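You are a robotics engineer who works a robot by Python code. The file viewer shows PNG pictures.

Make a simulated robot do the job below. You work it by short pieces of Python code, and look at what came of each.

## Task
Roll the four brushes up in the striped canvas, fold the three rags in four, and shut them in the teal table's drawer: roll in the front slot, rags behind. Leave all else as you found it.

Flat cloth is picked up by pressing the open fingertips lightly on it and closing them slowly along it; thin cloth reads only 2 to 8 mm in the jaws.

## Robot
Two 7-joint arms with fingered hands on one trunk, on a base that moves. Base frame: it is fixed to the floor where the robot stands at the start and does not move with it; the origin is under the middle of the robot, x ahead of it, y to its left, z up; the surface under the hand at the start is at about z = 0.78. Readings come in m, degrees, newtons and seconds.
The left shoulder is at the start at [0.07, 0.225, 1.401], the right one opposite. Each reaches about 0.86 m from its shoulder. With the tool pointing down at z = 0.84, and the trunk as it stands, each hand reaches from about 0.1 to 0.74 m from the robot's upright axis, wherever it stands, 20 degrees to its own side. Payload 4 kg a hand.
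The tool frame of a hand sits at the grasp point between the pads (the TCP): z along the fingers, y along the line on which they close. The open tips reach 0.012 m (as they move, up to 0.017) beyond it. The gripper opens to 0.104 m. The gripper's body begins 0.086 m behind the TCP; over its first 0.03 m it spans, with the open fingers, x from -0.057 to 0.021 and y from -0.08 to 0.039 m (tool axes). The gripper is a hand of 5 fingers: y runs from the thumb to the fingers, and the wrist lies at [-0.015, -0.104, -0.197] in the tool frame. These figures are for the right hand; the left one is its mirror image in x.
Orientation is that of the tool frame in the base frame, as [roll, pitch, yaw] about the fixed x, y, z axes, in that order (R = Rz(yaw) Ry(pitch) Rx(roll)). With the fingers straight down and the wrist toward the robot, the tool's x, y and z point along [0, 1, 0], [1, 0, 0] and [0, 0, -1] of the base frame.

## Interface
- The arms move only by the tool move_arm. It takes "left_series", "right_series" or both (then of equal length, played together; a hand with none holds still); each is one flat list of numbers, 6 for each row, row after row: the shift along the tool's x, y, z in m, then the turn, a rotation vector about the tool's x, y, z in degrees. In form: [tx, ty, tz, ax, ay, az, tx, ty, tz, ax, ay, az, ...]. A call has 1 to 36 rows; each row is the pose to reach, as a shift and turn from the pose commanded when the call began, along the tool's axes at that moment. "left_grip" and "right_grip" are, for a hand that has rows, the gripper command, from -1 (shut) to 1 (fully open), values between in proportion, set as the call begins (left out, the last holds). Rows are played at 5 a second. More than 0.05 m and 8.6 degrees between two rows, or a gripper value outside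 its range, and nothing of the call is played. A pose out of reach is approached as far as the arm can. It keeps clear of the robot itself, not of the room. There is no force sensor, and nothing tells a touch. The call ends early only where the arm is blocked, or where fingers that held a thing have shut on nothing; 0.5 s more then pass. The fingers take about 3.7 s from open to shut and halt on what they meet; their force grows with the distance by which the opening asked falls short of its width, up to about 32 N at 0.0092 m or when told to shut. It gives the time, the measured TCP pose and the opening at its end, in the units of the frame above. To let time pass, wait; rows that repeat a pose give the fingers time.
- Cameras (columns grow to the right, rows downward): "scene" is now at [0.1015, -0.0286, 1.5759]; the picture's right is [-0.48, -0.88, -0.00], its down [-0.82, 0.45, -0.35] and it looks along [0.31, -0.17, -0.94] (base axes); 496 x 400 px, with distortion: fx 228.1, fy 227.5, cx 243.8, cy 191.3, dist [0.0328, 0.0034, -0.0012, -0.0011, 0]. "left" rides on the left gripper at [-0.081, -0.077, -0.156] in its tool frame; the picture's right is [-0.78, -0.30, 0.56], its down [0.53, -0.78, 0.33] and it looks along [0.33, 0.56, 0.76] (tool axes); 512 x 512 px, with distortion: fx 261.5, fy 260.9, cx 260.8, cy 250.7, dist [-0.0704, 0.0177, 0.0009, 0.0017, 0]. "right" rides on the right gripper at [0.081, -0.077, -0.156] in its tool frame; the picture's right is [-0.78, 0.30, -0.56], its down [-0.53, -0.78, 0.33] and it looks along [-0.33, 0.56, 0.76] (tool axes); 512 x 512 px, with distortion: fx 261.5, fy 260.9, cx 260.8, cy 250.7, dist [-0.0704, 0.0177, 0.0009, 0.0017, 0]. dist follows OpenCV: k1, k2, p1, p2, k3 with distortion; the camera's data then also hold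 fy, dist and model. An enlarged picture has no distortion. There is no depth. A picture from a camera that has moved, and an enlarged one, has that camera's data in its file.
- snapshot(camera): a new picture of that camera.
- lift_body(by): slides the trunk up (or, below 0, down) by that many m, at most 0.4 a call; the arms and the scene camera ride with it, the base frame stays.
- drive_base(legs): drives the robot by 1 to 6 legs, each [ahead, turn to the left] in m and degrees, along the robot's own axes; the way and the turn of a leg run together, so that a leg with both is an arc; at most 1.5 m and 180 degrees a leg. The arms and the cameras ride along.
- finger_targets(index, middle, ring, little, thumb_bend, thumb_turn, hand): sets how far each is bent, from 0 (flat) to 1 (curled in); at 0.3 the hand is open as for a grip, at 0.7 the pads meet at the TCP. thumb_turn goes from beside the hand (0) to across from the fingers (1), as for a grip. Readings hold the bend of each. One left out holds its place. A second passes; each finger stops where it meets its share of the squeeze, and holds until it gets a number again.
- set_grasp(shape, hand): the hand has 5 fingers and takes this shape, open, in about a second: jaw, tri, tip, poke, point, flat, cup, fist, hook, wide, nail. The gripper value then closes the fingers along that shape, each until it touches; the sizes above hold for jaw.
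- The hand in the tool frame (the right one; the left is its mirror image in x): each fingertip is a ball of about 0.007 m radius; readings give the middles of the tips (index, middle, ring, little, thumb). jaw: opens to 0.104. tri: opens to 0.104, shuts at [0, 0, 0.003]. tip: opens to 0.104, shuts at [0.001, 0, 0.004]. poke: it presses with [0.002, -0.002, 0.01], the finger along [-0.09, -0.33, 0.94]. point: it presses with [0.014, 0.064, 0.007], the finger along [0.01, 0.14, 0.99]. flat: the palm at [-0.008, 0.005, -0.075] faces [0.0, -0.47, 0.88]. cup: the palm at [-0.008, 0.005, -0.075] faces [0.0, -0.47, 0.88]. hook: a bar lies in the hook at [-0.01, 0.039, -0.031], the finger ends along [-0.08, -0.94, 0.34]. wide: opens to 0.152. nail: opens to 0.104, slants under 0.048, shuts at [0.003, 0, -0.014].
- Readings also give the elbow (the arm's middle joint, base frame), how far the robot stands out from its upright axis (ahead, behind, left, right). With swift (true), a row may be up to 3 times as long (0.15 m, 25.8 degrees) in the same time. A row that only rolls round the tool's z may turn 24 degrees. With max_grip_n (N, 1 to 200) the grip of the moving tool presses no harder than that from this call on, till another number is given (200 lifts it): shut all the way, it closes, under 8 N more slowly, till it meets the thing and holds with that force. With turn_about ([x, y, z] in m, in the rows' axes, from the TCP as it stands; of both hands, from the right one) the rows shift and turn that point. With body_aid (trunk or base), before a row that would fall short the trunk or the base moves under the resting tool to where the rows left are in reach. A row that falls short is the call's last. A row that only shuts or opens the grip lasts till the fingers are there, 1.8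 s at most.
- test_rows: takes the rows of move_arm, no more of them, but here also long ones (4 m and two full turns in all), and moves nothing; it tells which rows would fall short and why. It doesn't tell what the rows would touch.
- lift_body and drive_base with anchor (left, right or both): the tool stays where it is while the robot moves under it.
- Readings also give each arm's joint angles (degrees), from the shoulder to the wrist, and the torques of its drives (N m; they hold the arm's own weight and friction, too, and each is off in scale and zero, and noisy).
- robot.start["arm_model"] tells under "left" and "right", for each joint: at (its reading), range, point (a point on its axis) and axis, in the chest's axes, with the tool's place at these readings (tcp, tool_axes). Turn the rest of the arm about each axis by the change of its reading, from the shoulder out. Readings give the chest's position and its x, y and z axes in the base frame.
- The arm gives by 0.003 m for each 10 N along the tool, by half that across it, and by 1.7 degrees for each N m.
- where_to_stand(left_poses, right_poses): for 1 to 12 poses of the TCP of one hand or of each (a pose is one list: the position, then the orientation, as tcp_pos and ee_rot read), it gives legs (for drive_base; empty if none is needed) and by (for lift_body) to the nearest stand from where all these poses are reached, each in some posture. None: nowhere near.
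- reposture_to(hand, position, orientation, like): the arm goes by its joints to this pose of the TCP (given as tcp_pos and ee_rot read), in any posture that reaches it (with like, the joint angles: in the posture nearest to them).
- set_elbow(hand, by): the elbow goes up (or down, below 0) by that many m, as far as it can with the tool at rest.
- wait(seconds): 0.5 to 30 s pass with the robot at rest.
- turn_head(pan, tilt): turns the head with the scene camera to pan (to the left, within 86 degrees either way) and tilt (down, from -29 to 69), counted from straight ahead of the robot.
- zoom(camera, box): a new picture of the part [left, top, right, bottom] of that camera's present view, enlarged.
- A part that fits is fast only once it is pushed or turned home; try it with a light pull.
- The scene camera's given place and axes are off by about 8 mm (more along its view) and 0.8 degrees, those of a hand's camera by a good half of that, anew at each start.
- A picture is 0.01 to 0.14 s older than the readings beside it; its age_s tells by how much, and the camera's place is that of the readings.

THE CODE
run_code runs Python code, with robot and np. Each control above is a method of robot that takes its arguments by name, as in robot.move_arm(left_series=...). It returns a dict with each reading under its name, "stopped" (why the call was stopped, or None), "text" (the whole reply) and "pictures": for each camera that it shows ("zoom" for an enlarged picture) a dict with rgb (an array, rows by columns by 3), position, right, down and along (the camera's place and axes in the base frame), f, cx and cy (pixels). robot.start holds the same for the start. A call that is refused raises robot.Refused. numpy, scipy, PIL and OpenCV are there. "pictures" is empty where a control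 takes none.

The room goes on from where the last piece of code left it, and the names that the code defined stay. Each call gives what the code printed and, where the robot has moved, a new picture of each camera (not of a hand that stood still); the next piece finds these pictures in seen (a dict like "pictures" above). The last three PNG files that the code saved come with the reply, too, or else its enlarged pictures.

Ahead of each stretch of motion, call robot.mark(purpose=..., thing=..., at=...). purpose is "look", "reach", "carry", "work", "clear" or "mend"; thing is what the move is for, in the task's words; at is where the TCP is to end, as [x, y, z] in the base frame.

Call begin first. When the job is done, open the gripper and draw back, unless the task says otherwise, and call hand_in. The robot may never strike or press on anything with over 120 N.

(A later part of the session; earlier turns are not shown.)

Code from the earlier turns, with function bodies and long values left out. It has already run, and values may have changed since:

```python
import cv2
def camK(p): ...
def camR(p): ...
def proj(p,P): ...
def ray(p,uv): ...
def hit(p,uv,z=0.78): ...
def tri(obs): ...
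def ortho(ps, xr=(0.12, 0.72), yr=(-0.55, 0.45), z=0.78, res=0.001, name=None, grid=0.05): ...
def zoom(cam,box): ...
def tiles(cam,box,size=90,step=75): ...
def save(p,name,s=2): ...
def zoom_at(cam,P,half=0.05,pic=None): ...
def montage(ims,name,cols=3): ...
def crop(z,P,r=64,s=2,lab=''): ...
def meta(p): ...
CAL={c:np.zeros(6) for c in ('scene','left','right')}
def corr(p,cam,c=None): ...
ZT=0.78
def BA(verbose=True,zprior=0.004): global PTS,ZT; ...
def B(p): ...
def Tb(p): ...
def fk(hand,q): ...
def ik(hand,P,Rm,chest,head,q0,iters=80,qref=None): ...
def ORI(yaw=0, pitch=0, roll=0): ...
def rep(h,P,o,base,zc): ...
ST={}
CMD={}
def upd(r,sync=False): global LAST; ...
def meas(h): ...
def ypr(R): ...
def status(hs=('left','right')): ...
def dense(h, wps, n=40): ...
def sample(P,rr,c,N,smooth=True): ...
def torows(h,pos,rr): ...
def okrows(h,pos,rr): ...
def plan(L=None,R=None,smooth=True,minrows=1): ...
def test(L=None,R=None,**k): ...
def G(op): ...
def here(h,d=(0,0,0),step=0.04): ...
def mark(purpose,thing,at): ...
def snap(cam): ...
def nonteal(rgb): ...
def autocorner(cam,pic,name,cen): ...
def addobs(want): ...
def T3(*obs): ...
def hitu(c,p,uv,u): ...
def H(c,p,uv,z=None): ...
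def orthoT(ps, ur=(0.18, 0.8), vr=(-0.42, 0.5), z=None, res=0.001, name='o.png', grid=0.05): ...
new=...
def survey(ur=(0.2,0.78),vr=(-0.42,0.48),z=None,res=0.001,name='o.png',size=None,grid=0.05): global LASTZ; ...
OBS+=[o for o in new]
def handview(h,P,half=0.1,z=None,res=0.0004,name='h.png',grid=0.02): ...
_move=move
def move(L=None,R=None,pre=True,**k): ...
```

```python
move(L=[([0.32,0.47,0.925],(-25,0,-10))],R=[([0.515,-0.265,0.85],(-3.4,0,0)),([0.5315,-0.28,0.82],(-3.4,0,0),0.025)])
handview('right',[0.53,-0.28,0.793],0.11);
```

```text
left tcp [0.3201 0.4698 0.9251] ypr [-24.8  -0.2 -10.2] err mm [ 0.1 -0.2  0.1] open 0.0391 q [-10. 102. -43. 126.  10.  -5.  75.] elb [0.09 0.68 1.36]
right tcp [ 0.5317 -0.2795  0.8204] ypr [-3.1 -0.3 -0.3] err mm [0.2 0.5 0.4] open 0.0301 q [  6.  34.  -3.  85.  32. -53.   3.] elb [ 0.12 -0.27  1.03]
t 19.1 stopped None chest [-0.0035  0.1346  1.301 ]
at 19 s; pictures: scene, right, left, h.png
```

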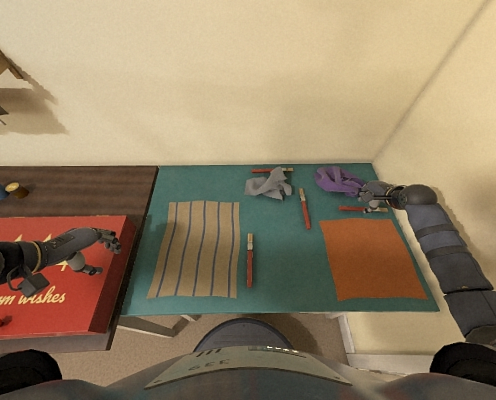

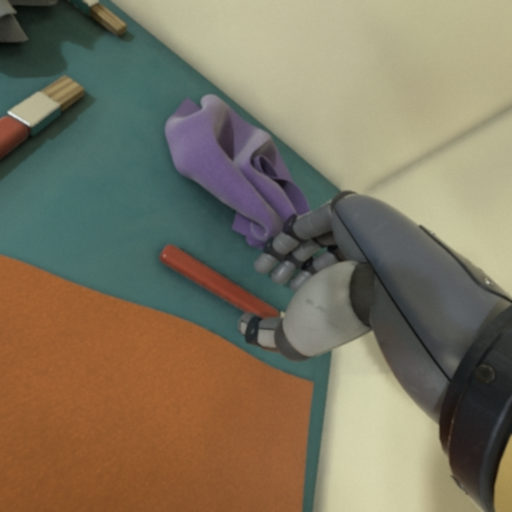

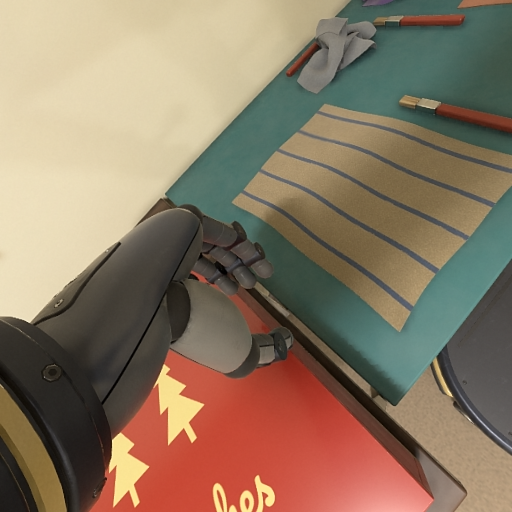

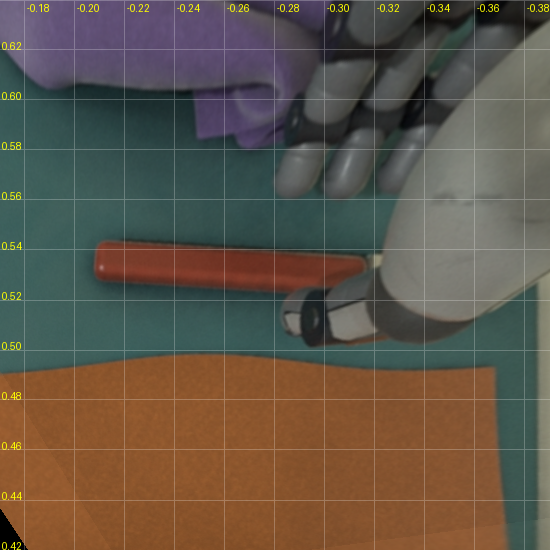

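```python
def grip(lo=None,ro=None,force=None,rows=1,quiet=False):
    kw={}
    if lo is not None: kw['left_series']=[0.]*6*rows;kw['left_grip']=G(lo)
    if ro is not None: kw['right_series']=[0.]*6*rows;kw['right_grip']=G(ro)
    if force is not None: kw['max_grip_n']=force
    r=upd(robot.move_arm(**kw))
    if r['stopped']: print('STOPPED',r['stopped'])
    if not quiet:
        for h,o in(('left',lo),('right',ro)):
            if o is not None: print(h,'open',ST[h+'_opening'],'err',np.round(Tb(meas(h)[0]-CMD[h][0])*1000,1),'tips',(np.array(ST[h+'_fingertips'])*1000).round(1).tolist(),'t',ST['t'])
    return r
move(R=[([0.5315,-0.28,0.7925],(-3.4,0,0),0.015)])
grip(ro=0,force=10)
```

```text
right tcp [ 0.5324 -0.28    0.7929] ypr [-3.1 -0.3 -0.3] err mm [ 0.9 -0.   0.4] open 0.0301 q [  7.  32.  -4.  80.  32. -49.   2.] elb [ 0.12 -0.27  1.03]
t 20.1 stopped None chest [-0.0031  0.1345  1.301 ]
right open 0.0047 err [ 0.7 -0.   0.9] tips [[6.2, 9.7, 5.1], [-10.9, 11.3, 4.4], [-27.4, 10.7, 0.2], [-42.8, 4.6, -11.8], [0.3, -13.7, 4.1]] t 21.8
at 22 s; pictures: scene, right
```

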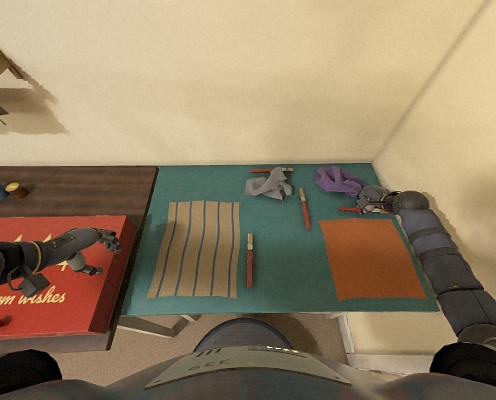

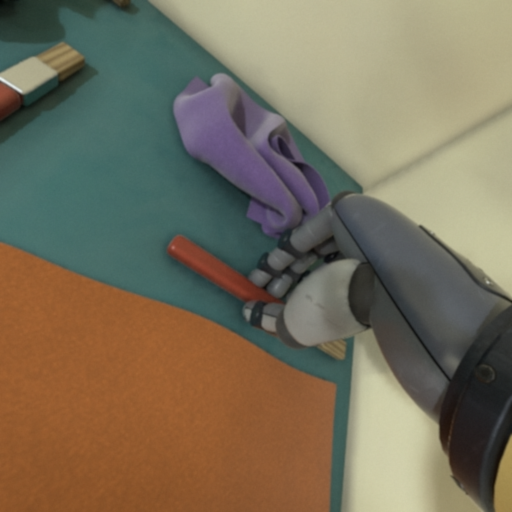

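```python
def look(h,half=0.06,P=None,name='h.png',s=1.5):
    p=snap(h);z=zoom_at(h,meas(h)[0] if P is None else B(P),half,corr(p,h))
    if name: save(z,name,s)
    return z
look('right',0.05);
```

```text
at 22 s; pictures: h.png
```

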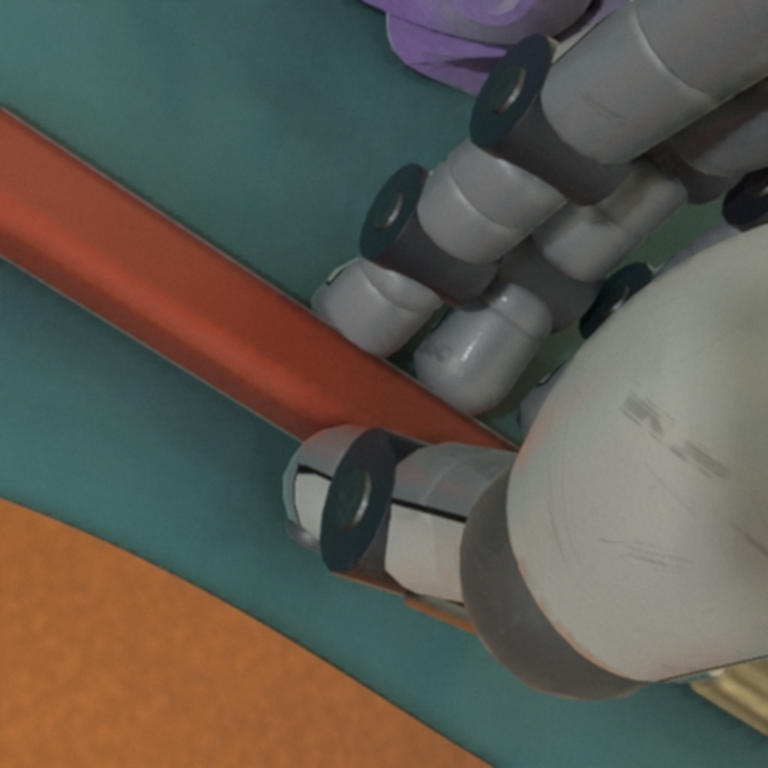

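```python
mark('carry','brush, to pair it with the middle brush',[0.529,-0.1185,0.793])
move(R=[([0.53,-0.278,0.82],(-3.4,0,0),0.02),([0.50,-0.21,0.86],(35,0,0)),([0.525,-0.125,0.84],(85,0,0)),([0.529,-0.119,0.815],(90,0,0),0.02)])
handview('right',[0.53,-0.10,0.8155],0.11,name='a.png');handview('right',[0.53,-0.10,0.793],0.11);print(ST['right_fingertips'])
```

```text
right tcp [ 0.5289 -0.1185  0.8144] ypr [90.1  0.  -0.3] err mm [-0.1  0.5 -0.6] open 0.0037 q [ 33.  30. -31.  60.  78. -79. -89.] elb [ 0.24 -0.25  1.07]
t 25.3 stopped None chest [-0.003   0.1344  1.301 ]
[[0.0062, 0.0097, 0.0051], [-0.0113, 0.011, 0.0051], [-0.0274, 0.0094, -0.001], [-0.0428, 0.0046, -0.0118], [0.0001, -0.0134, 0.0025]]
at 25 s; pictures: scene, right, a.png, h.png
```

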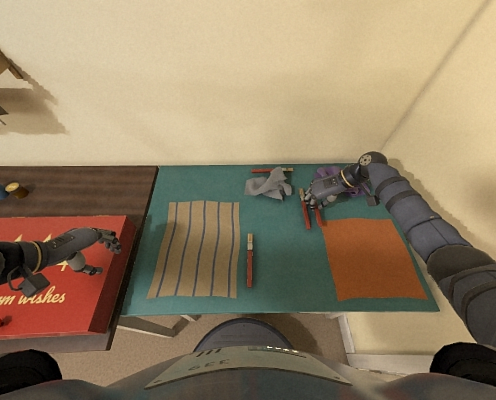

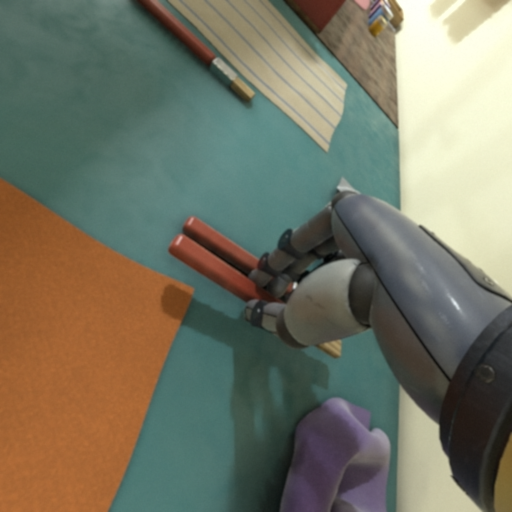

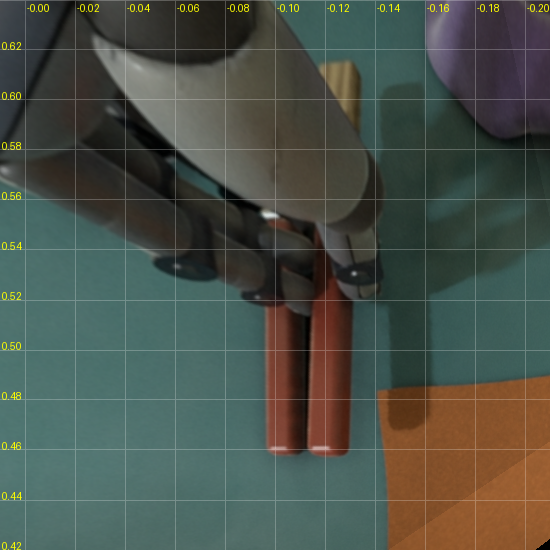

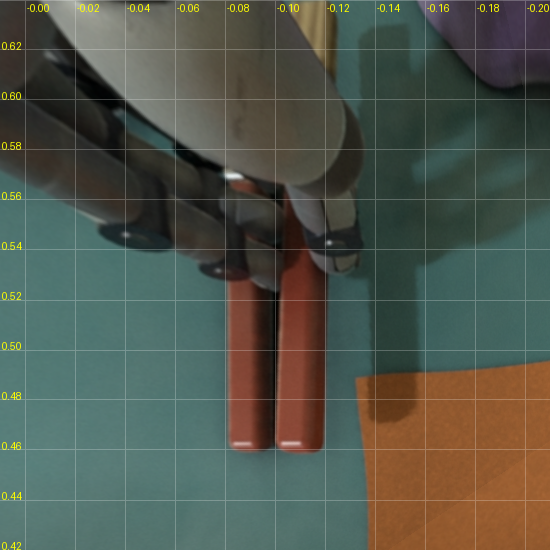

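```python
move(R=[([0.528,-0.1175,0.7935],(91,0,0),0.015)])
grip(ro=0.019)
mark('reach','pair of brushes',[0.538,-0.1035,0.7925])
move(R=[([0.528,-0.1175,0.813],(91,0,0),0.02)],quiet=True)
move(R=[([0.538,-0.1035,0.815],(90.5,0,0),0.02)],ro=0.06,minrows=6)
handview('right',[0.53,-0.10,0.793],0.11);print(ST['right_fingertips'])
```

```text
right tcp [ 0.5286 -0.1173  0.7949] ypr [91.1 -0.1 -0.4] err mm [0.6 0.2 1.4] open 0.0043 q [ 34.  29. -31.  56.  78. -78. -93.] elb [ 0.24 -0.24  1.07]
t 26.4 stopped None chest [-0.0037  0.1345  1.3011]
right open 0.0223 err [ 0.4  0.8 -0.1] tips [[5.6, 16.8, 4.4], [-10.8, 20.6, 4.2], [-27.2, 16.4, -0.4], [-42.5, 19.2, -12.8], [-0.7, -18.3, 2.9]] t 27.6
right tcp [ 0.5378 -0.1029  0.8148] ypr [90.7  0.1 -0.2] err mm [-0.2  0.6 -0.2] open 0.0583 q [ 35.  28. -31.  58.  77. -79. -89.] elb [ 0.25 -0.24  1.07]
t 30.0 stopped None chest [-0.003   0.1346  1.301 ]
[[0.006, 0.0371, 0.0036], [-0.0103, 0.0369, 0.0037], [-0.028, 0.0367, 0.0], [-0.0425, 0.0401, -0.0113], [-0.0007, -0.0382, 0.0034]]
at 30 s; pictures: scene, right, h.png
```

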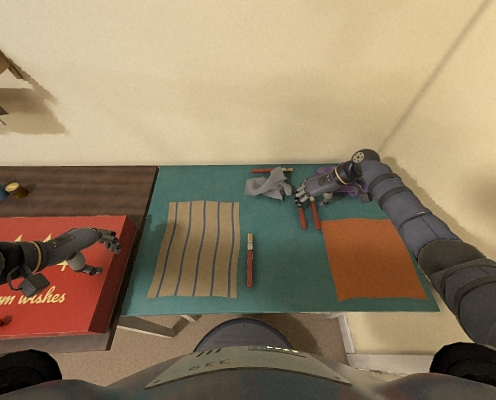

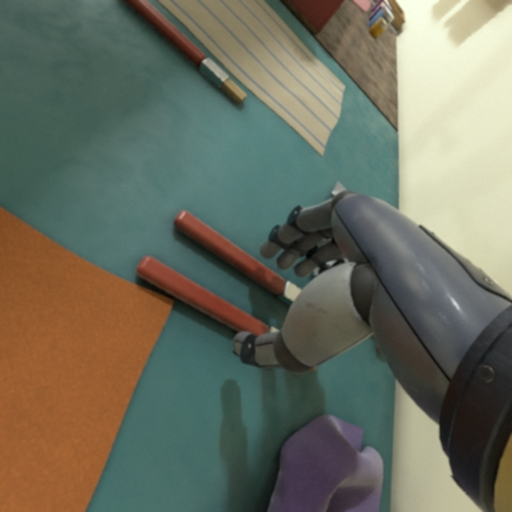

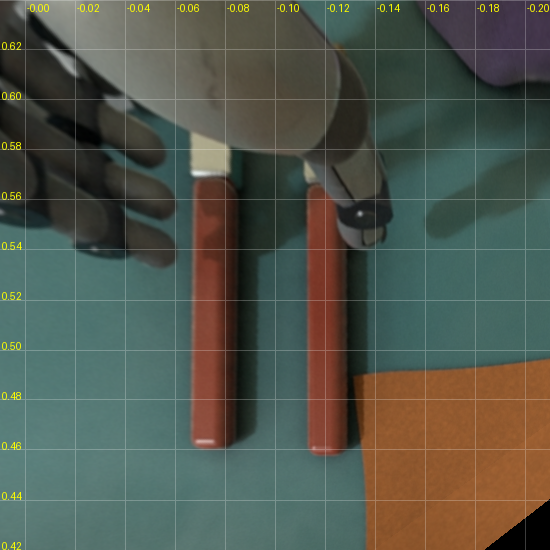

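```python
move(R=[([0.536,-0.0975,0.814],(90.5,0,0),0.005)],ro=0.074,minrows=3,quiet=True)
move(R=[([0.536,-0.0975,0.7925],(90.5,0,0),0.015)])
grip(ro=0.0,force=8)
look('right',0.09);
```

```text
right tcp [ 0.5364 -0.0971  0.792 ] ypr [90.6 -0.  -0.1] err mm [ 0.4  0.4 -0.5] open 0.0732 q [ 35.  26. -32.  54.  76. -77. -92.] elb [ 0.25 -0.23  1.06]
t 31.7 stopped None chest [-0.003   0.1346  1.301 ]
right open 0.0239 err [ 0.5  0.2 -0.1] tips [[5.9, 16.9, 4.1], [-10.9, 15.0, 3.8], [-27.4, 14.7, 1.3], [-42.7, 43.7, -11.3], [0.3, -24.7, 3.4]] t 36.9
at 38 s; pictures: scene, right, h.png
```

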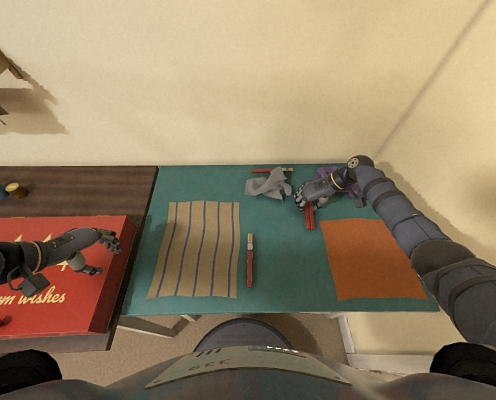

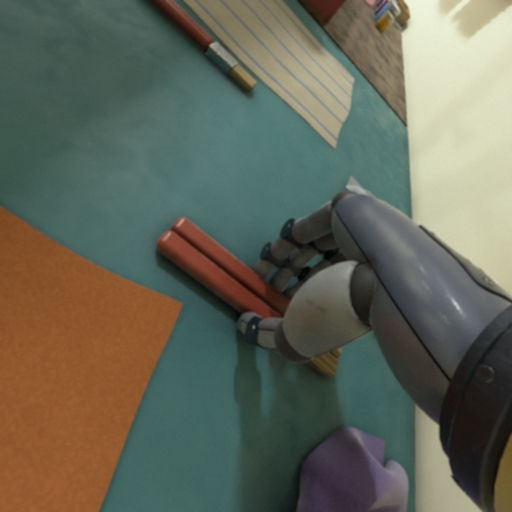

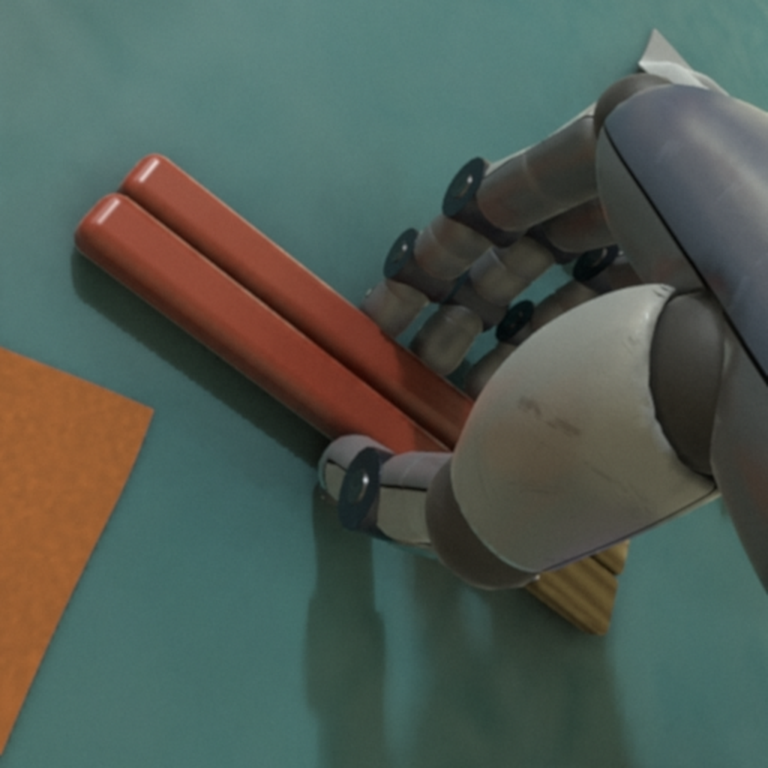

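```python
mark('carry','pair of brushes onto the striped canvas',[0.465,0.273,0.796])
move(R=[([0.533,-0.0975,0.82],(90.5,0,0),0.015),([0.47,-0.02,0.86],(60,0,0)),([0.46,0.22,0.85],(15,0,0)),([0.465,0.273,0.82],(8,0,0),0.02)])
handview('right',[0.465,0.273,0.821],0.12,name='a.png');survey((0.36,0.62),(0.1,0.45),z=0.821,res=0.0005);print(ST['right_fingertips'])
```

```text
right tcp [0.4637 0.2727 0.8179] ypr [ 8.1 -0.1 -0.4] err mm [-1.3 -0.3 -2.1] open 0.0248 q [ 43.  -3. -86.  76.   6. -74.  78.] elb [ 0.29 -0.05  1.06]
t 44.5 stopped None chest [-0.003   0.1346  1.3011]
[[0.0059, 0.0169, 0.0041], [-0.0112, 0.016, 0.0032], [-0.0269, 0.0139, 0.0002], [-0.0434, 0.0425, -0.0125], [0.0003, -0.0247, 0.0034]]
at 49 s; pictures: scene, right, a.png, o.png
```

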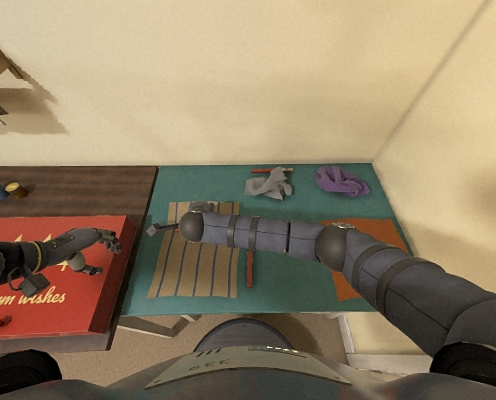

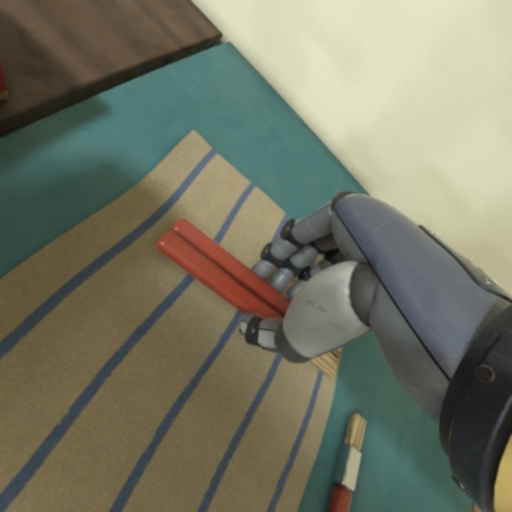

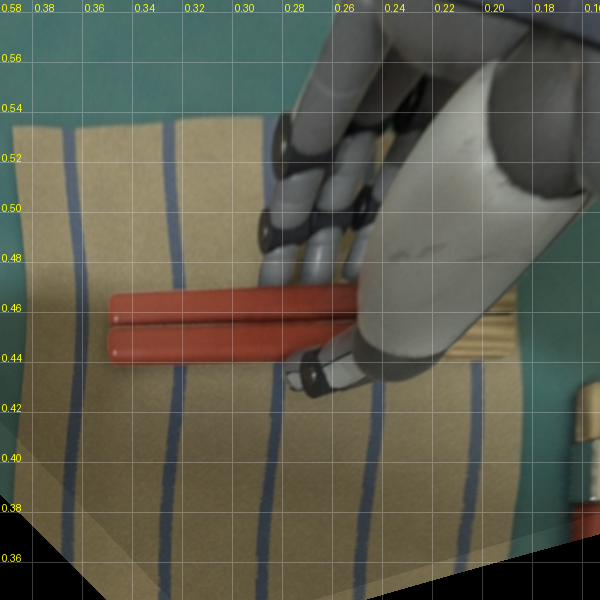

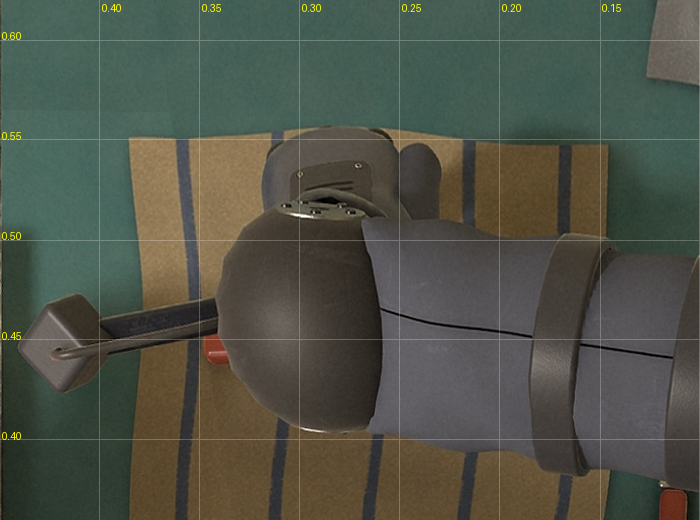

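```python
move(R=[([0.470,0.277,0.7962],(6.4,0,0),0.012)])
grip(ro=0.04)
mark('reach','brush by the back wall',[0.713,0.055,0.7925])
Rw=[([0.470,0.277,0.83],(6.4,0,0),0.025),([0.58,0.17,0.885],(3,-4,0)),([0.69,0.062,0.875],(1,-8,0)),([0.708,0.058,0.835],(1,-8,0),0.02)]
t=test(R=Rw)
```

```text
right tcp [0.4694 0.277  0.7944] ypr [ 6.6 -0.2  0. ] err mm [-0.6 -0.  -1.8] open 0.0245 q [ 41.  -5. -86.  69.   4. -70.  79.] elb [ 0.28 -0.04  1.06]
t 52.4 stopped None chest [-0.0029  0.1347  1.3011]
right open 0.0403 err [-0.5  0.1 -1.6] tips [[6.5, 27.0, 4.4], [-11.5, 26.6, 4.4], [-26.3, 27.1, 1.3], [-43.4, 39.5, -12.1], [0.4, -27.9, 2.1]] t 54.3
rows 14 every row is in reach
right fingertips at the last pose, as now bent (base frame): [[0.735, -0.059, 0.835], [0.733, -0.076, 0.835], [0.73, -0.092, 0.838], [0.738, -0.109, 0.853], [0.681, -0.057, 0.828]]
at 54 s; pictures: scene, right
```

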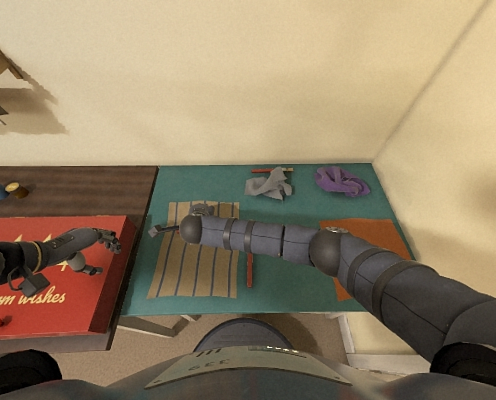

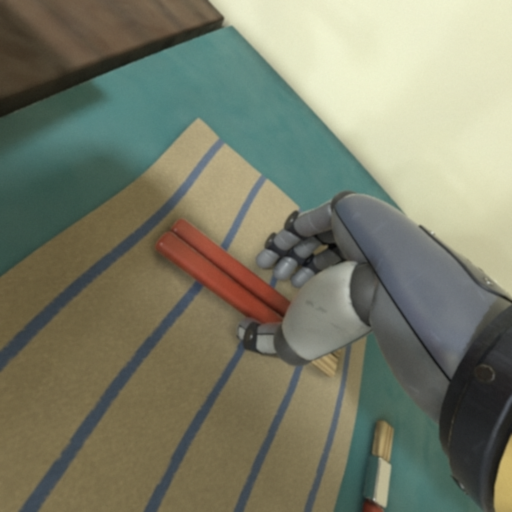

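```python
move(R=[([0.470,0.277,0.822],(6.4,0,0),0.02)],quiet=True)
move(R=[([0.49,0.26,0.855],(6,0,0),0.03),([0.60,0.15,0.885],(3,-6,4)),([0.69,0.066,0.875],(1,-10,8)),([0.708,0.062,0.83],(1,-10,8),0.02)],ro=0.024)
handview('right',[0.70,0.06,0.794],0.09,name='h.png');survey((0.36,0.62),(0.1,0.45),z=0.796,res=0.0005);print(ST['right_fingertips'])
```

```text
right tcp [0.7075 0.0623 0.8301] ypr [  1.1 -10.2   7.7] err mm [-0.5  0.3  0.1] open 0.0236 q [ 53.  13. -75.  50.  20. -34.  64.] elb [ 0.33 -0.15  1.11]
t 58.2 stopped None chest [-0.0031  0.1346  1.3013]
[[0.0065, 0.0192, 0.0043], [-0.0107, 0.0194, 0.0034], [-0.0272, 0.0203, 0.0008], [-0.0424, 0.0218, -0.0122], [-0.001, -0.02, 0.0026]]
at 58 s; pictures: scene, right, h.png, o.png
```

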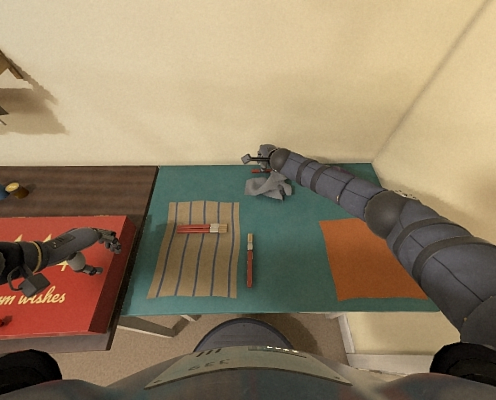

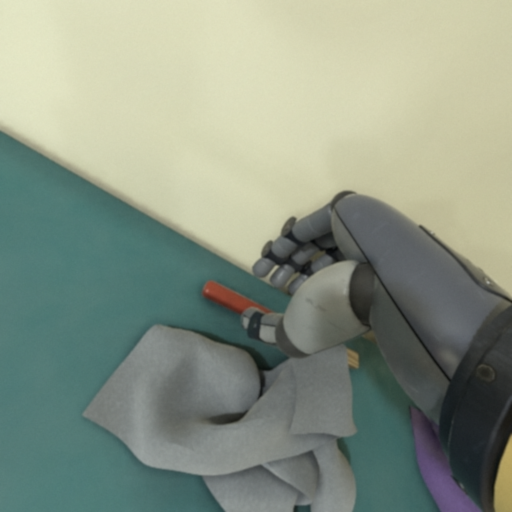

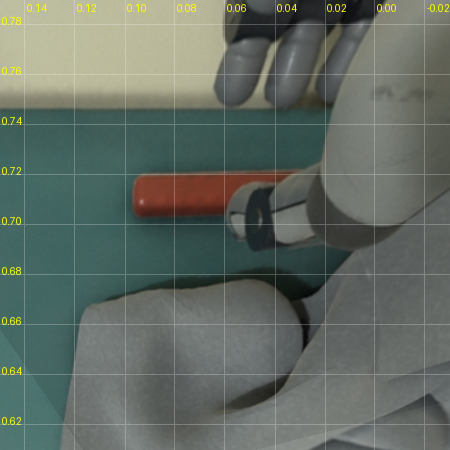

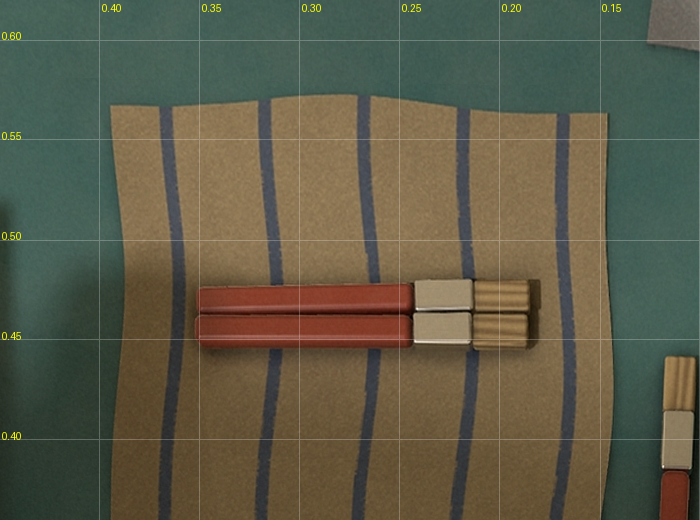

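```python
move(R=[([0.7125,0.061,0.808],(1,-10,8),0.015),([0.7135,0.060,0.7932],(1,-10,8),0.01)])
grip(ro=0,force=10)
look('right',0.08);
```

```text
right tcp [0.7131 0.0608 0.7953] ypr [  1.1 -10.2   7.7] err mm [-0.4  0.8  2.1] open 0.0236 q [ 52.   7. -75.  36.  20. -25.  62.] elb [ 0.33 -0.11  1.1 ]
t 59.3 stopped None chest [-0.004   0.1346  1.3014]
right open 0.0081 err [-0.4  0.8  1.2] tips [[6.3, 10.8, 4.1], [-11.3, 11.5, 3.7], [-26.8, 10.6, 1.0], [-42.3, 6.3, -12.1], [0.3, -14.0, 2.5]] t 60.8
at 61 s; pictures: scene, right, h.png
```

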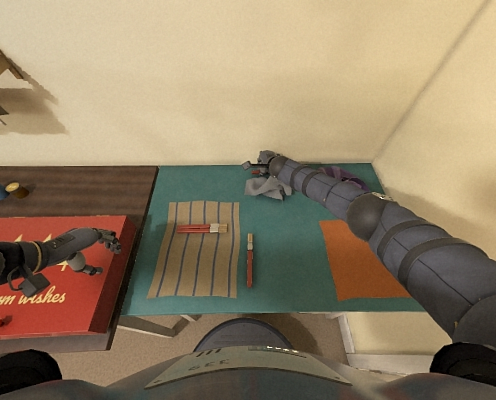

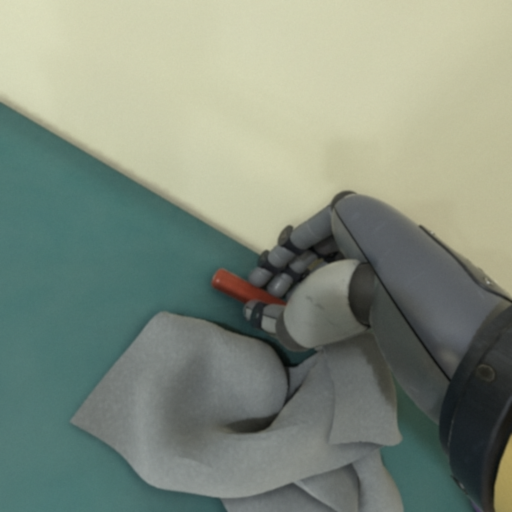

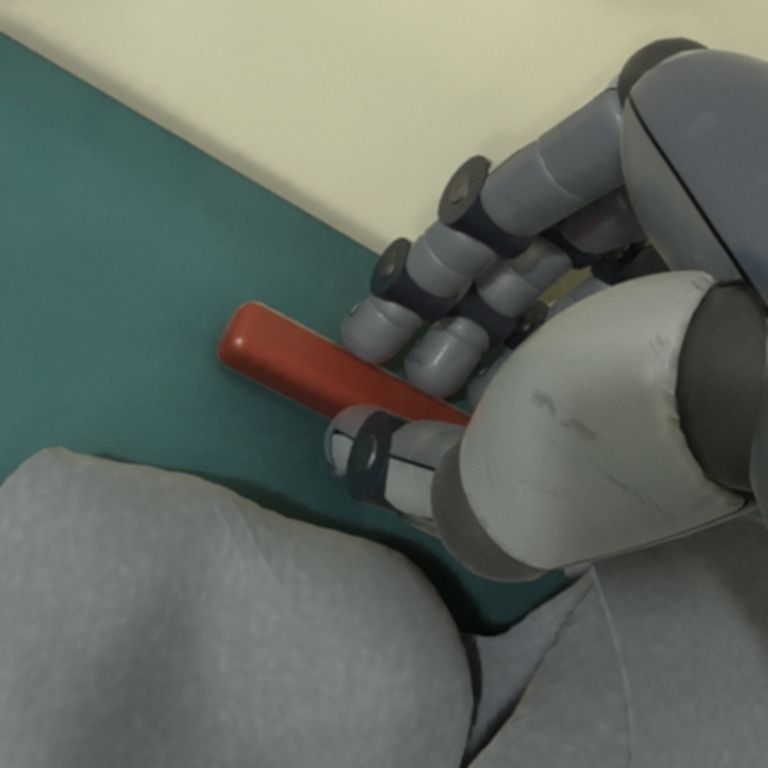

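```python
mark('carry','brush, to pair it with the brush by the canvas',[0.314,0.078,0.7945])
move(R=[([0.713,0.068,0.82],(1,-10,8),0.012),([0.70,0.10,0.875],(3,-10,8),0.025),([0.52,0.10,0.885],(40,-10,8)),([0.33,0.078,0.85],(82,-10,8)),([0.314,0.076,0.815],(86.6,-10,8),0.02)])
handview('right',[0.36,0.09,0.8145],0.11,name='a.png');survey((0.22,0.5),(-0.05,0.2),z=0.8145,res=0.0005);print(ST['right_fingertips'])
```

```text
right tcp [0.3138 0.0752 0.8131] ypr [ 86.8 -10.    7.8] err mm [-0.2 -0.8 -1.9] open 0.0084 q [  81.   30. -145.  104.   62.   10.    5.] elb [ 0.35 -0.24  1.24]
t 64.9 stopped None chest [-0.0028  0.1349  1.3014]
[[0.0063, 0.0108, 0.0041], [-0.0113, 0.0115, 0.0037], [-0.0268, 0.0106, 0.001], [-0.0423, 0.0063, -0.0121], [0.0003, -0.014, 0.0025]]
at 65 s; pictures: scene, right, a.png, o.png
```

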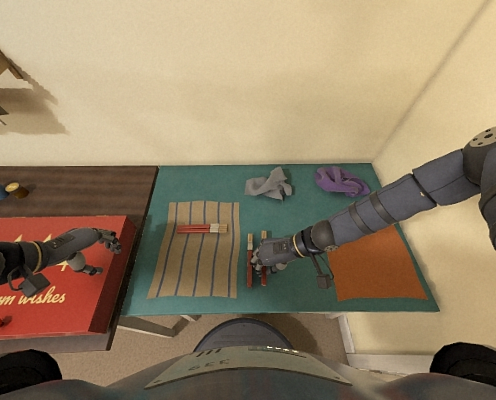

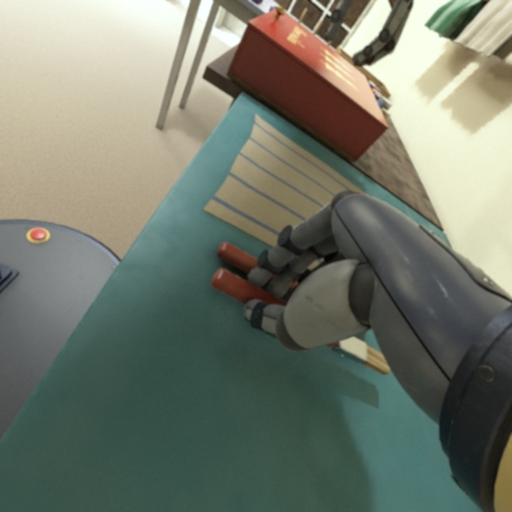

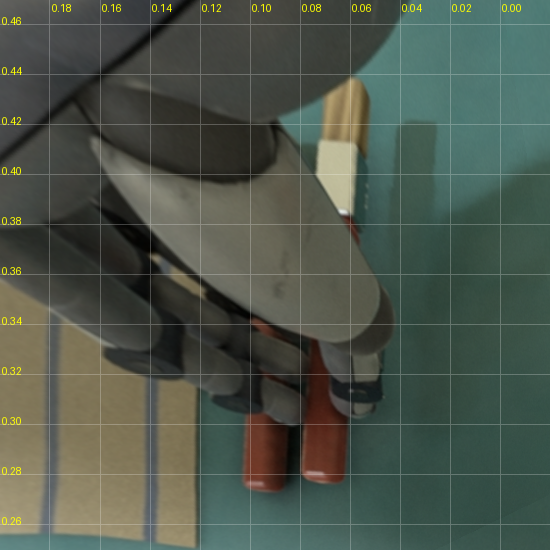

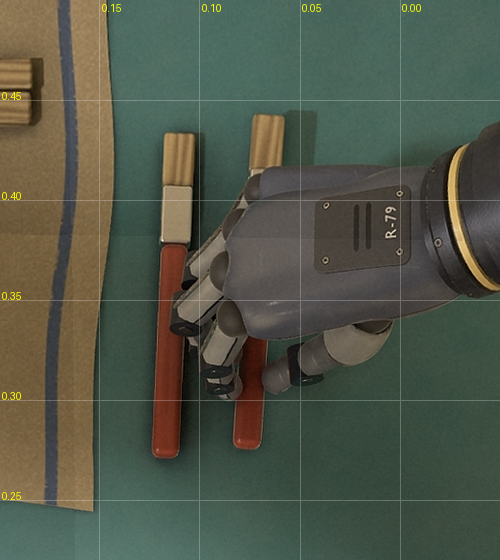

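```python
move(R=[([0.314,0.078,0.796],(87.5,-10,8),0.012)])
grip(ro=0.024,quiet=True)
mark('reach','second pair of brushes',[0.357,0.0925,0.7925])
move(R=[([0.314,0.078,0.814],(87.5,-10,8),0.02)],quiet=True)
move(R=[([0.355,0.0925,0.816],(88,0,0),0.02)],ro=0.068,minrows=7)
handview('right',[0.36,0.09,0.794],0.11,name='a.png');print(ST['right_fingertips'])
```

```text
right tcp [0.3139 0.0778 0.7944] ypr [ 87.5 -10.    7.9] err mm [-0.1 -0.2 -1.6] open 0.0087 q [  79.   27. -146.  101.   60.   12.    6.] elb [ 0.36 -0.23  1.23]
t 65.8 stopped None chest [-0.0029  0.1346  1.3014]
right tcp [0.3552 0.0921 0.8149] ypr [88.3  0.2 -0.4] err mm [ 0.2 -0.4 -1.1] open 0.0667 q [  76.   30. -129.  105.   56.  -14.    4.] elb [ 0.35 -0.25  1.22]
t 69.6 stopped None chest [-0.003   0.1347  1.3014]
[[0.0058, 0.0409, 0.0041], [-0.0114, 0.0407, 0.0043], [-0.0282, 0.042, 0.0002], [-0.0418, 0.0436, -0.0126], [0.0001, -0.0424, 0.0033]]
at 70 s; pictures: scene, right, a.png
```

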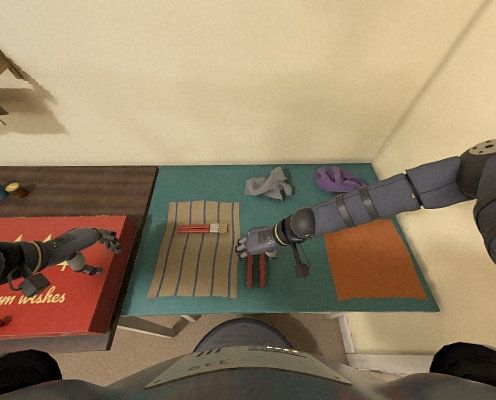

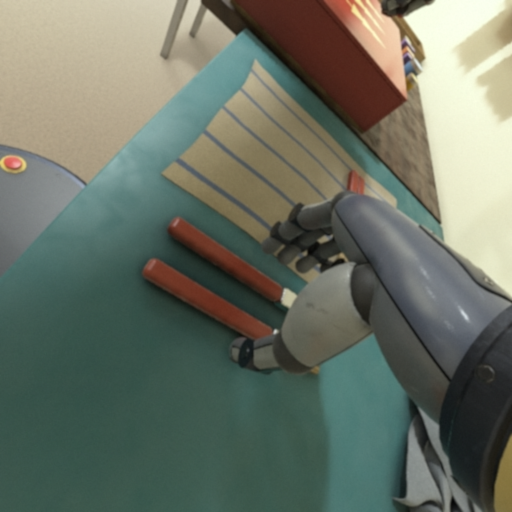

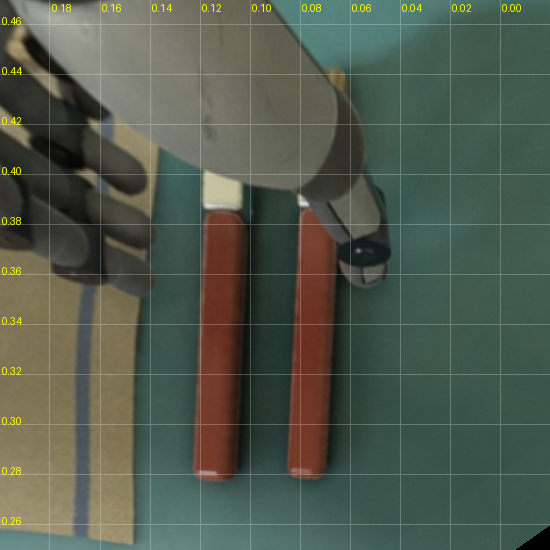

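```python
move(R=[([0.356,0.0935,0.7935],(88,0,0),0.015)])
grip(ro=0.0,force=8)
assert 0.018<ST['right_opening']<0.032
mark('carry','second pair of brushes on top of the first',[0.468,0.275,0.809])
move(R=[([0.357,0.095,0.82],(88,0,0),0.015),([0.40,0.16,0.86],(55,0,0)),([0.455,0.26,0.855],(12,0,0)),([0.467,0.275,0.83],(4,0,0),0.02)])
handview('right',[0.465,0.273,ST['right_tcp_pos'][2]+0.0015],0.12,name='a.png');look('right',0.1);print(ST['right_fingertips'])
```

```text
right tcp [0.3556 0.0933 0.7919] ypr [88.3  0.2 -0.3] err mm [-0.4 -0.2 -1.6] open 0.0667 q [  73.   29. -130.  101.   56.  -12.    4.] elb [ 0.34 -0.24  1.2 ]
t 70.6 stopped None chest [-0.003   0.1346  1.3014]
right open 0.0251 err [-0.3 -0.  -1.5] tips [[6.5, 17.8, 3.8], [-10.7, 18.2, 3.6], [-28.1, 16.6, 0.2], [-42.9, 13.2, -11.9], [0.5, -21.5, 3.3]] t 75.7
right tcp [0.4665 0.2752 0.8283] ypr [ 4.2 -0.3 -0.2] err mm [-0.5  0.2 -1.7] open 0.0242 q [ 44.  -4. -86.  75.   7. -78.  82.] elb [ 0.3  -0.05  1.07]
t 79.7 stopped None chest [-0.003   0.1347  1.3016]
[[0.0065, 0.0178, 0.0038], [-0.0107, 0.0182, 0.0036], [-0.0281, 0.0166, 0.0002], [-0.0429, 0.0132, -0.0119], [0.0005, -0.0215, 0.0033]]
at 82 s; pictures: scene, right, a.png, h.png
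```

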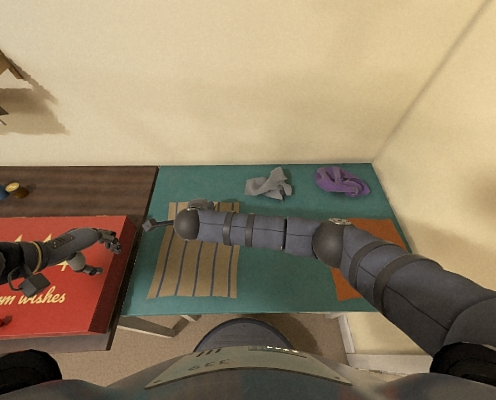

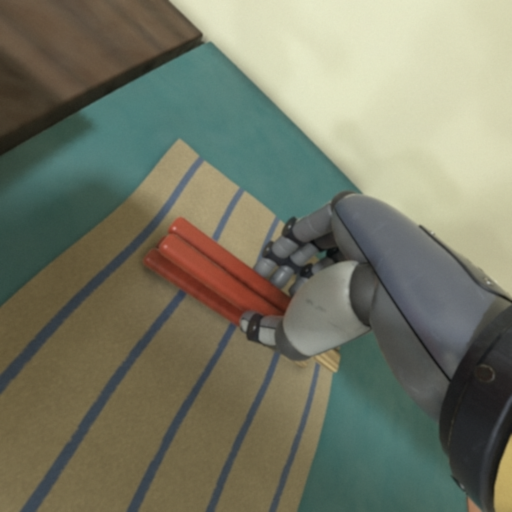

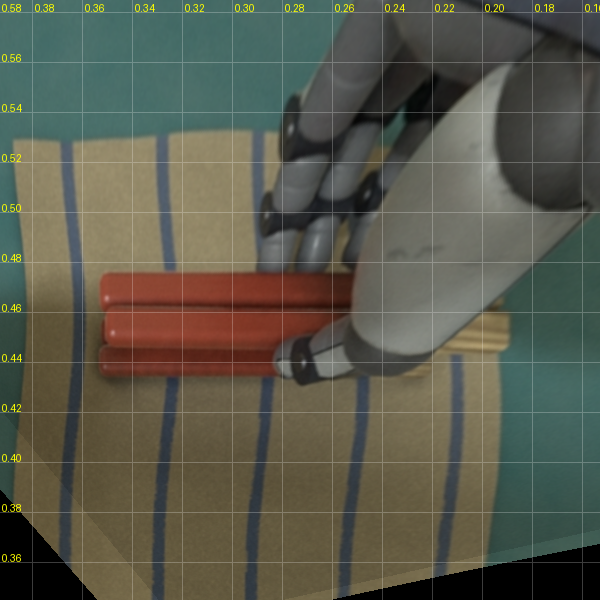

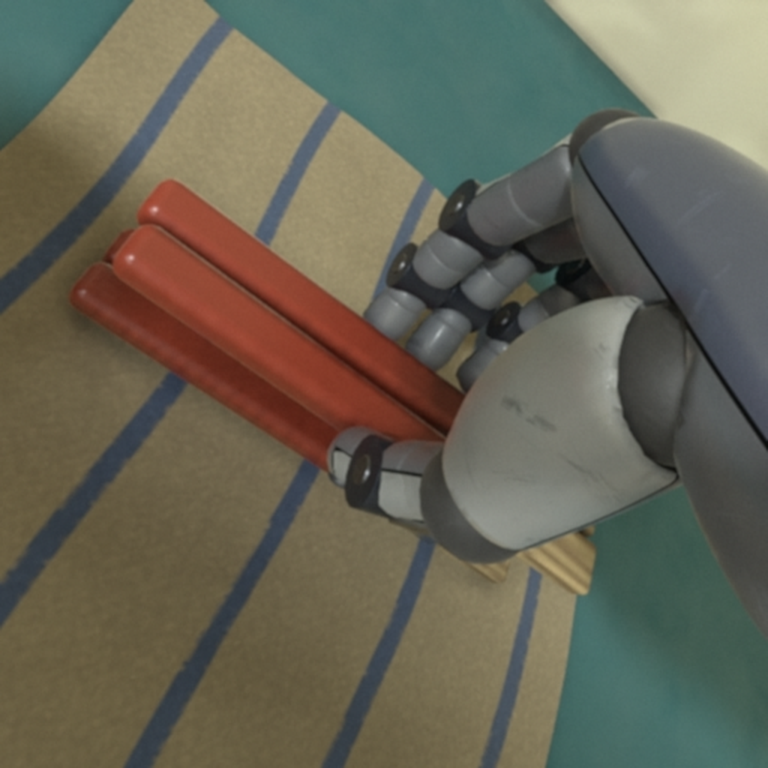

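```python
move(R=[([0.4685,0.275,0.81],(4,0,0),0.008)])
grip(ro=0.04)
mark('reach','far corners of the striped canvas',[0.547,0.171,0.79])
move(R=[([0.4685,0.275,0.835],(4,0,0),0.015)],quiet=True)
Lw=[([0.40,0.43,0.90],(-15,0,-8)),([0.53,0.385,0.86],(-3,0,-6)),([0.55,0.376,0.812],(0,-2,-6),0.02)]
Rw=[([0.50,0.22,0.855],(2,0,5)),([0.54,0.175,0.845],(0,-1,6)),([0.547,0.171,0.812],(0,-2,6),0.02)]
move(L=Lw,R=Rw,lo=0.032,ro=0.032)
handview('right',[0.53,0.19,0.782],0.08,name='a.png');handview('left',[0.53,0.36,0.782],0.08,name='b.png');survey((0.36,0.62),(0.1,0.45),z=0.81,res=0.0005);print(ST['right_fingertips'],ST['left_fingertips'])
```

```text
right tcp [0.4677 0.2755 0.8078] ypr [ 4.3 -0.2 -0.2] err mm [-0.8  0.5 -2.2] open 0.0239 q [ 44.  -5. -88.  72.   6. -74.  83.] elb [ 0.29 -0.04  1.06]
t 86.1 stopped None chest [-0.0028  0.1347  1.3012]
right open 0.0375 err [-0.9  0.3 -1.9] tips [[5.6, 26.7, 3.6], [-11.7, 26.8, 4.0], [-26.6, 28.3, -0.3], [-43.1, 28.9, -12.1], [-0.7, -29.3, 3.5]] t 87.6
left tcp [0.5496 0.3753 0.8117] ypr [-0.4 -2.  -6.1] err mm [-0.4 -0.7 -0.3] open 0.0322 q [ 16.  36. -33.  90.  22. -49.  35.] elb [0.16 0.54 1.04]
right tcp [0.5467 0.1711 0.8112] ypr [ 0.3 -2.   5.7] err mm [-0.3  0.1 -0.8] open 0.0319 q [ 45.  11. -81.  77.   9. -62.  80.] elb [ 0.3  -0.13  1.07]
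t 91.3 stopped None chest [-0.0031  0.1347  1.3012]
[[0.0059, 0.0227, 0.0042], [-0.0113, 0.0235, 0.0041], [-0.0268, 0.0244, -0.0003], [-0.0424, 0.0249, -0.0116], [-0.0005, -0.0249, 0.0026]] [[-0.0065, 0.0237, 0.0039], [0.0104, 0.0231, 0.0029], [0.0274, 0.0244, 0.0004], [0.0428, 0.0257, -0.0113], [0.0006, -0.0243, 0.0027]]
at 91 s; pictures: scene, right, left, a.png, b.png, o.png
```

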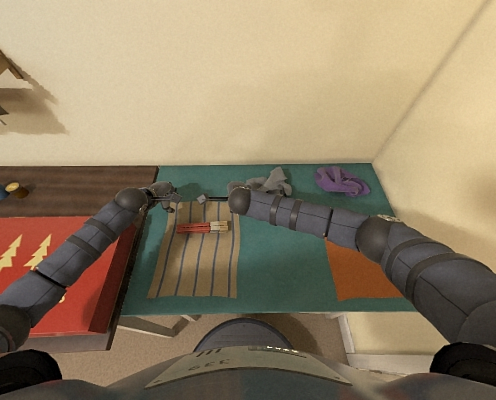

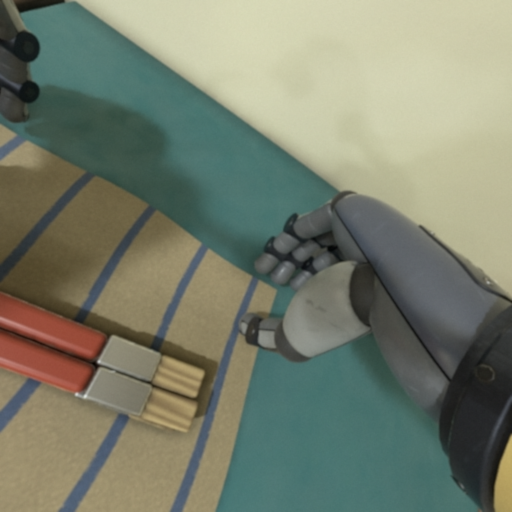

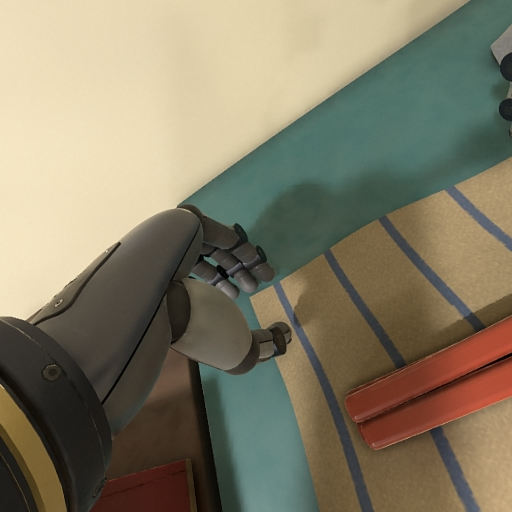

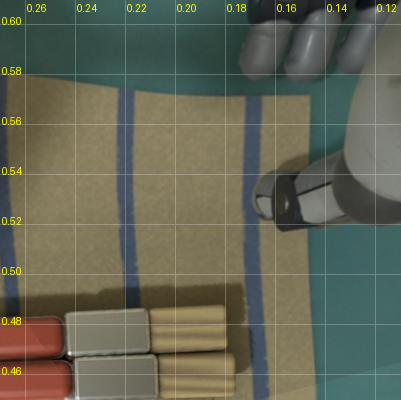

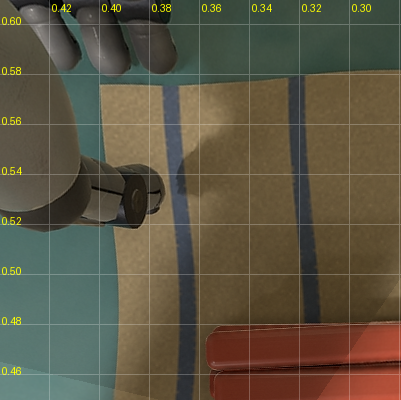

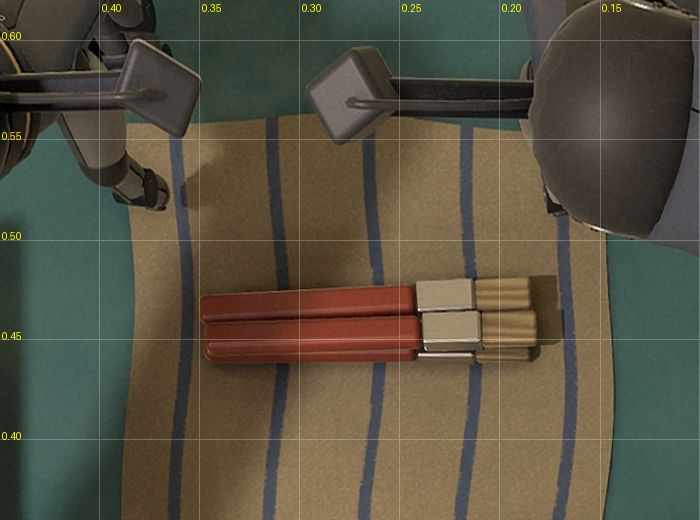

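```python
move(L=[([0.548,0.376,0.7908],(0,-2,-6),0.01)],R=[([0.5435,0.171,0.7912],(0,-2,6),0.01)])
print(ST['right_fingertips'],ST['left_fingertips'])
move(L=[here('left',(-0.013,0,0),0.0025)],R=[here('right',(-0.013,0,0),0.0025)],lo=0,ro=0,force=25)
print(ST['right_fingertips'],ST['left_fingertips'])
def both(half=0.06,name='h.png'):
    montage([cv2.resize(look(h,half,name=None)['rgb'],None,fx=1.4,fy=1.4,interpolation=cv2.INTER_CUBIC) for h in('left','right')],name,2)
both()
```

```text
left tcp [0.5488 0.3755 0.7934] ypr [-0.3 -2.1 -6.2] err mm [ 0.8 -0.5  2.6] open 0.0325 q [ 15.  34. -34.  87.  21. -46.  35.] elb [0.16 0.54 1.04]
right tcp [0.5433 0.1713 0.7932] ypr [ 0.3 -2.4  5.8] err mm [-0.2  0.3  2. ] open 0.0322 q [ 44.  10. -82.  74.   7. -60.  82.] elb [ 0.3  -0.13  1.07]
t 92.5 stopped None chest [-0.0044  0.1342  1.3012]
[[0.0059, 0.0227, 0.0042], [-0.0113, 0.0235, 0.0041], [-0.0268, 0.0244, -0.0003], [-0.0424, 0.0249, -0.0116], [-0.0013, -0.0232, 0.0032]] [[-0.0065, 0.0237, 0.0039], [0.0104, 0.0231, 0.0029], [0.0274, 0.0244, 0.0004], [0.0428, 0.0257, -0.0113], [0.0006, -0.0243, 0.0027]]
left tcp [0.5377 0.3734 0.7945] ypr [-0.4 -2.5 -6.3] err mm [ 2.7 -2.6  3.7] open 0.0 q [ 13.  35. -33.  90.  20. -46.  36.] elb [0.15 0.54 1.04]
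right tcp [0.5299 0.1724 0.7927] ypr [ 0.3 -2.6  5.9] err mm [-0.6  1.4  1.5] open 0.0 q [ 43.  11. -82.  77.   6. -62.  83.] elb [ 0.29 -0.14  1.06]
t 96.2 stopped None chest [-0.0038  0.1342  1.301 ]
[[0.006, 0.0054, 0.0041], [-0.0108, 0.0034, 0.0029], [-0.0284, 0.0, 0.0005], [-0.0429, 0.0013, -0.0127], [0.0005, -0.0093, 0.0033]] [[-0.0062, 0.0052, 0.0053], [0.0117, 0.0042, 0.004], [0.0273, 0.0003, 0.0016], [0.0424, 0.0017, -0.0126], [-0.0007, -0.0005, 0.0021]]
at 96 s; pictures: scene, right, left, h.png
```

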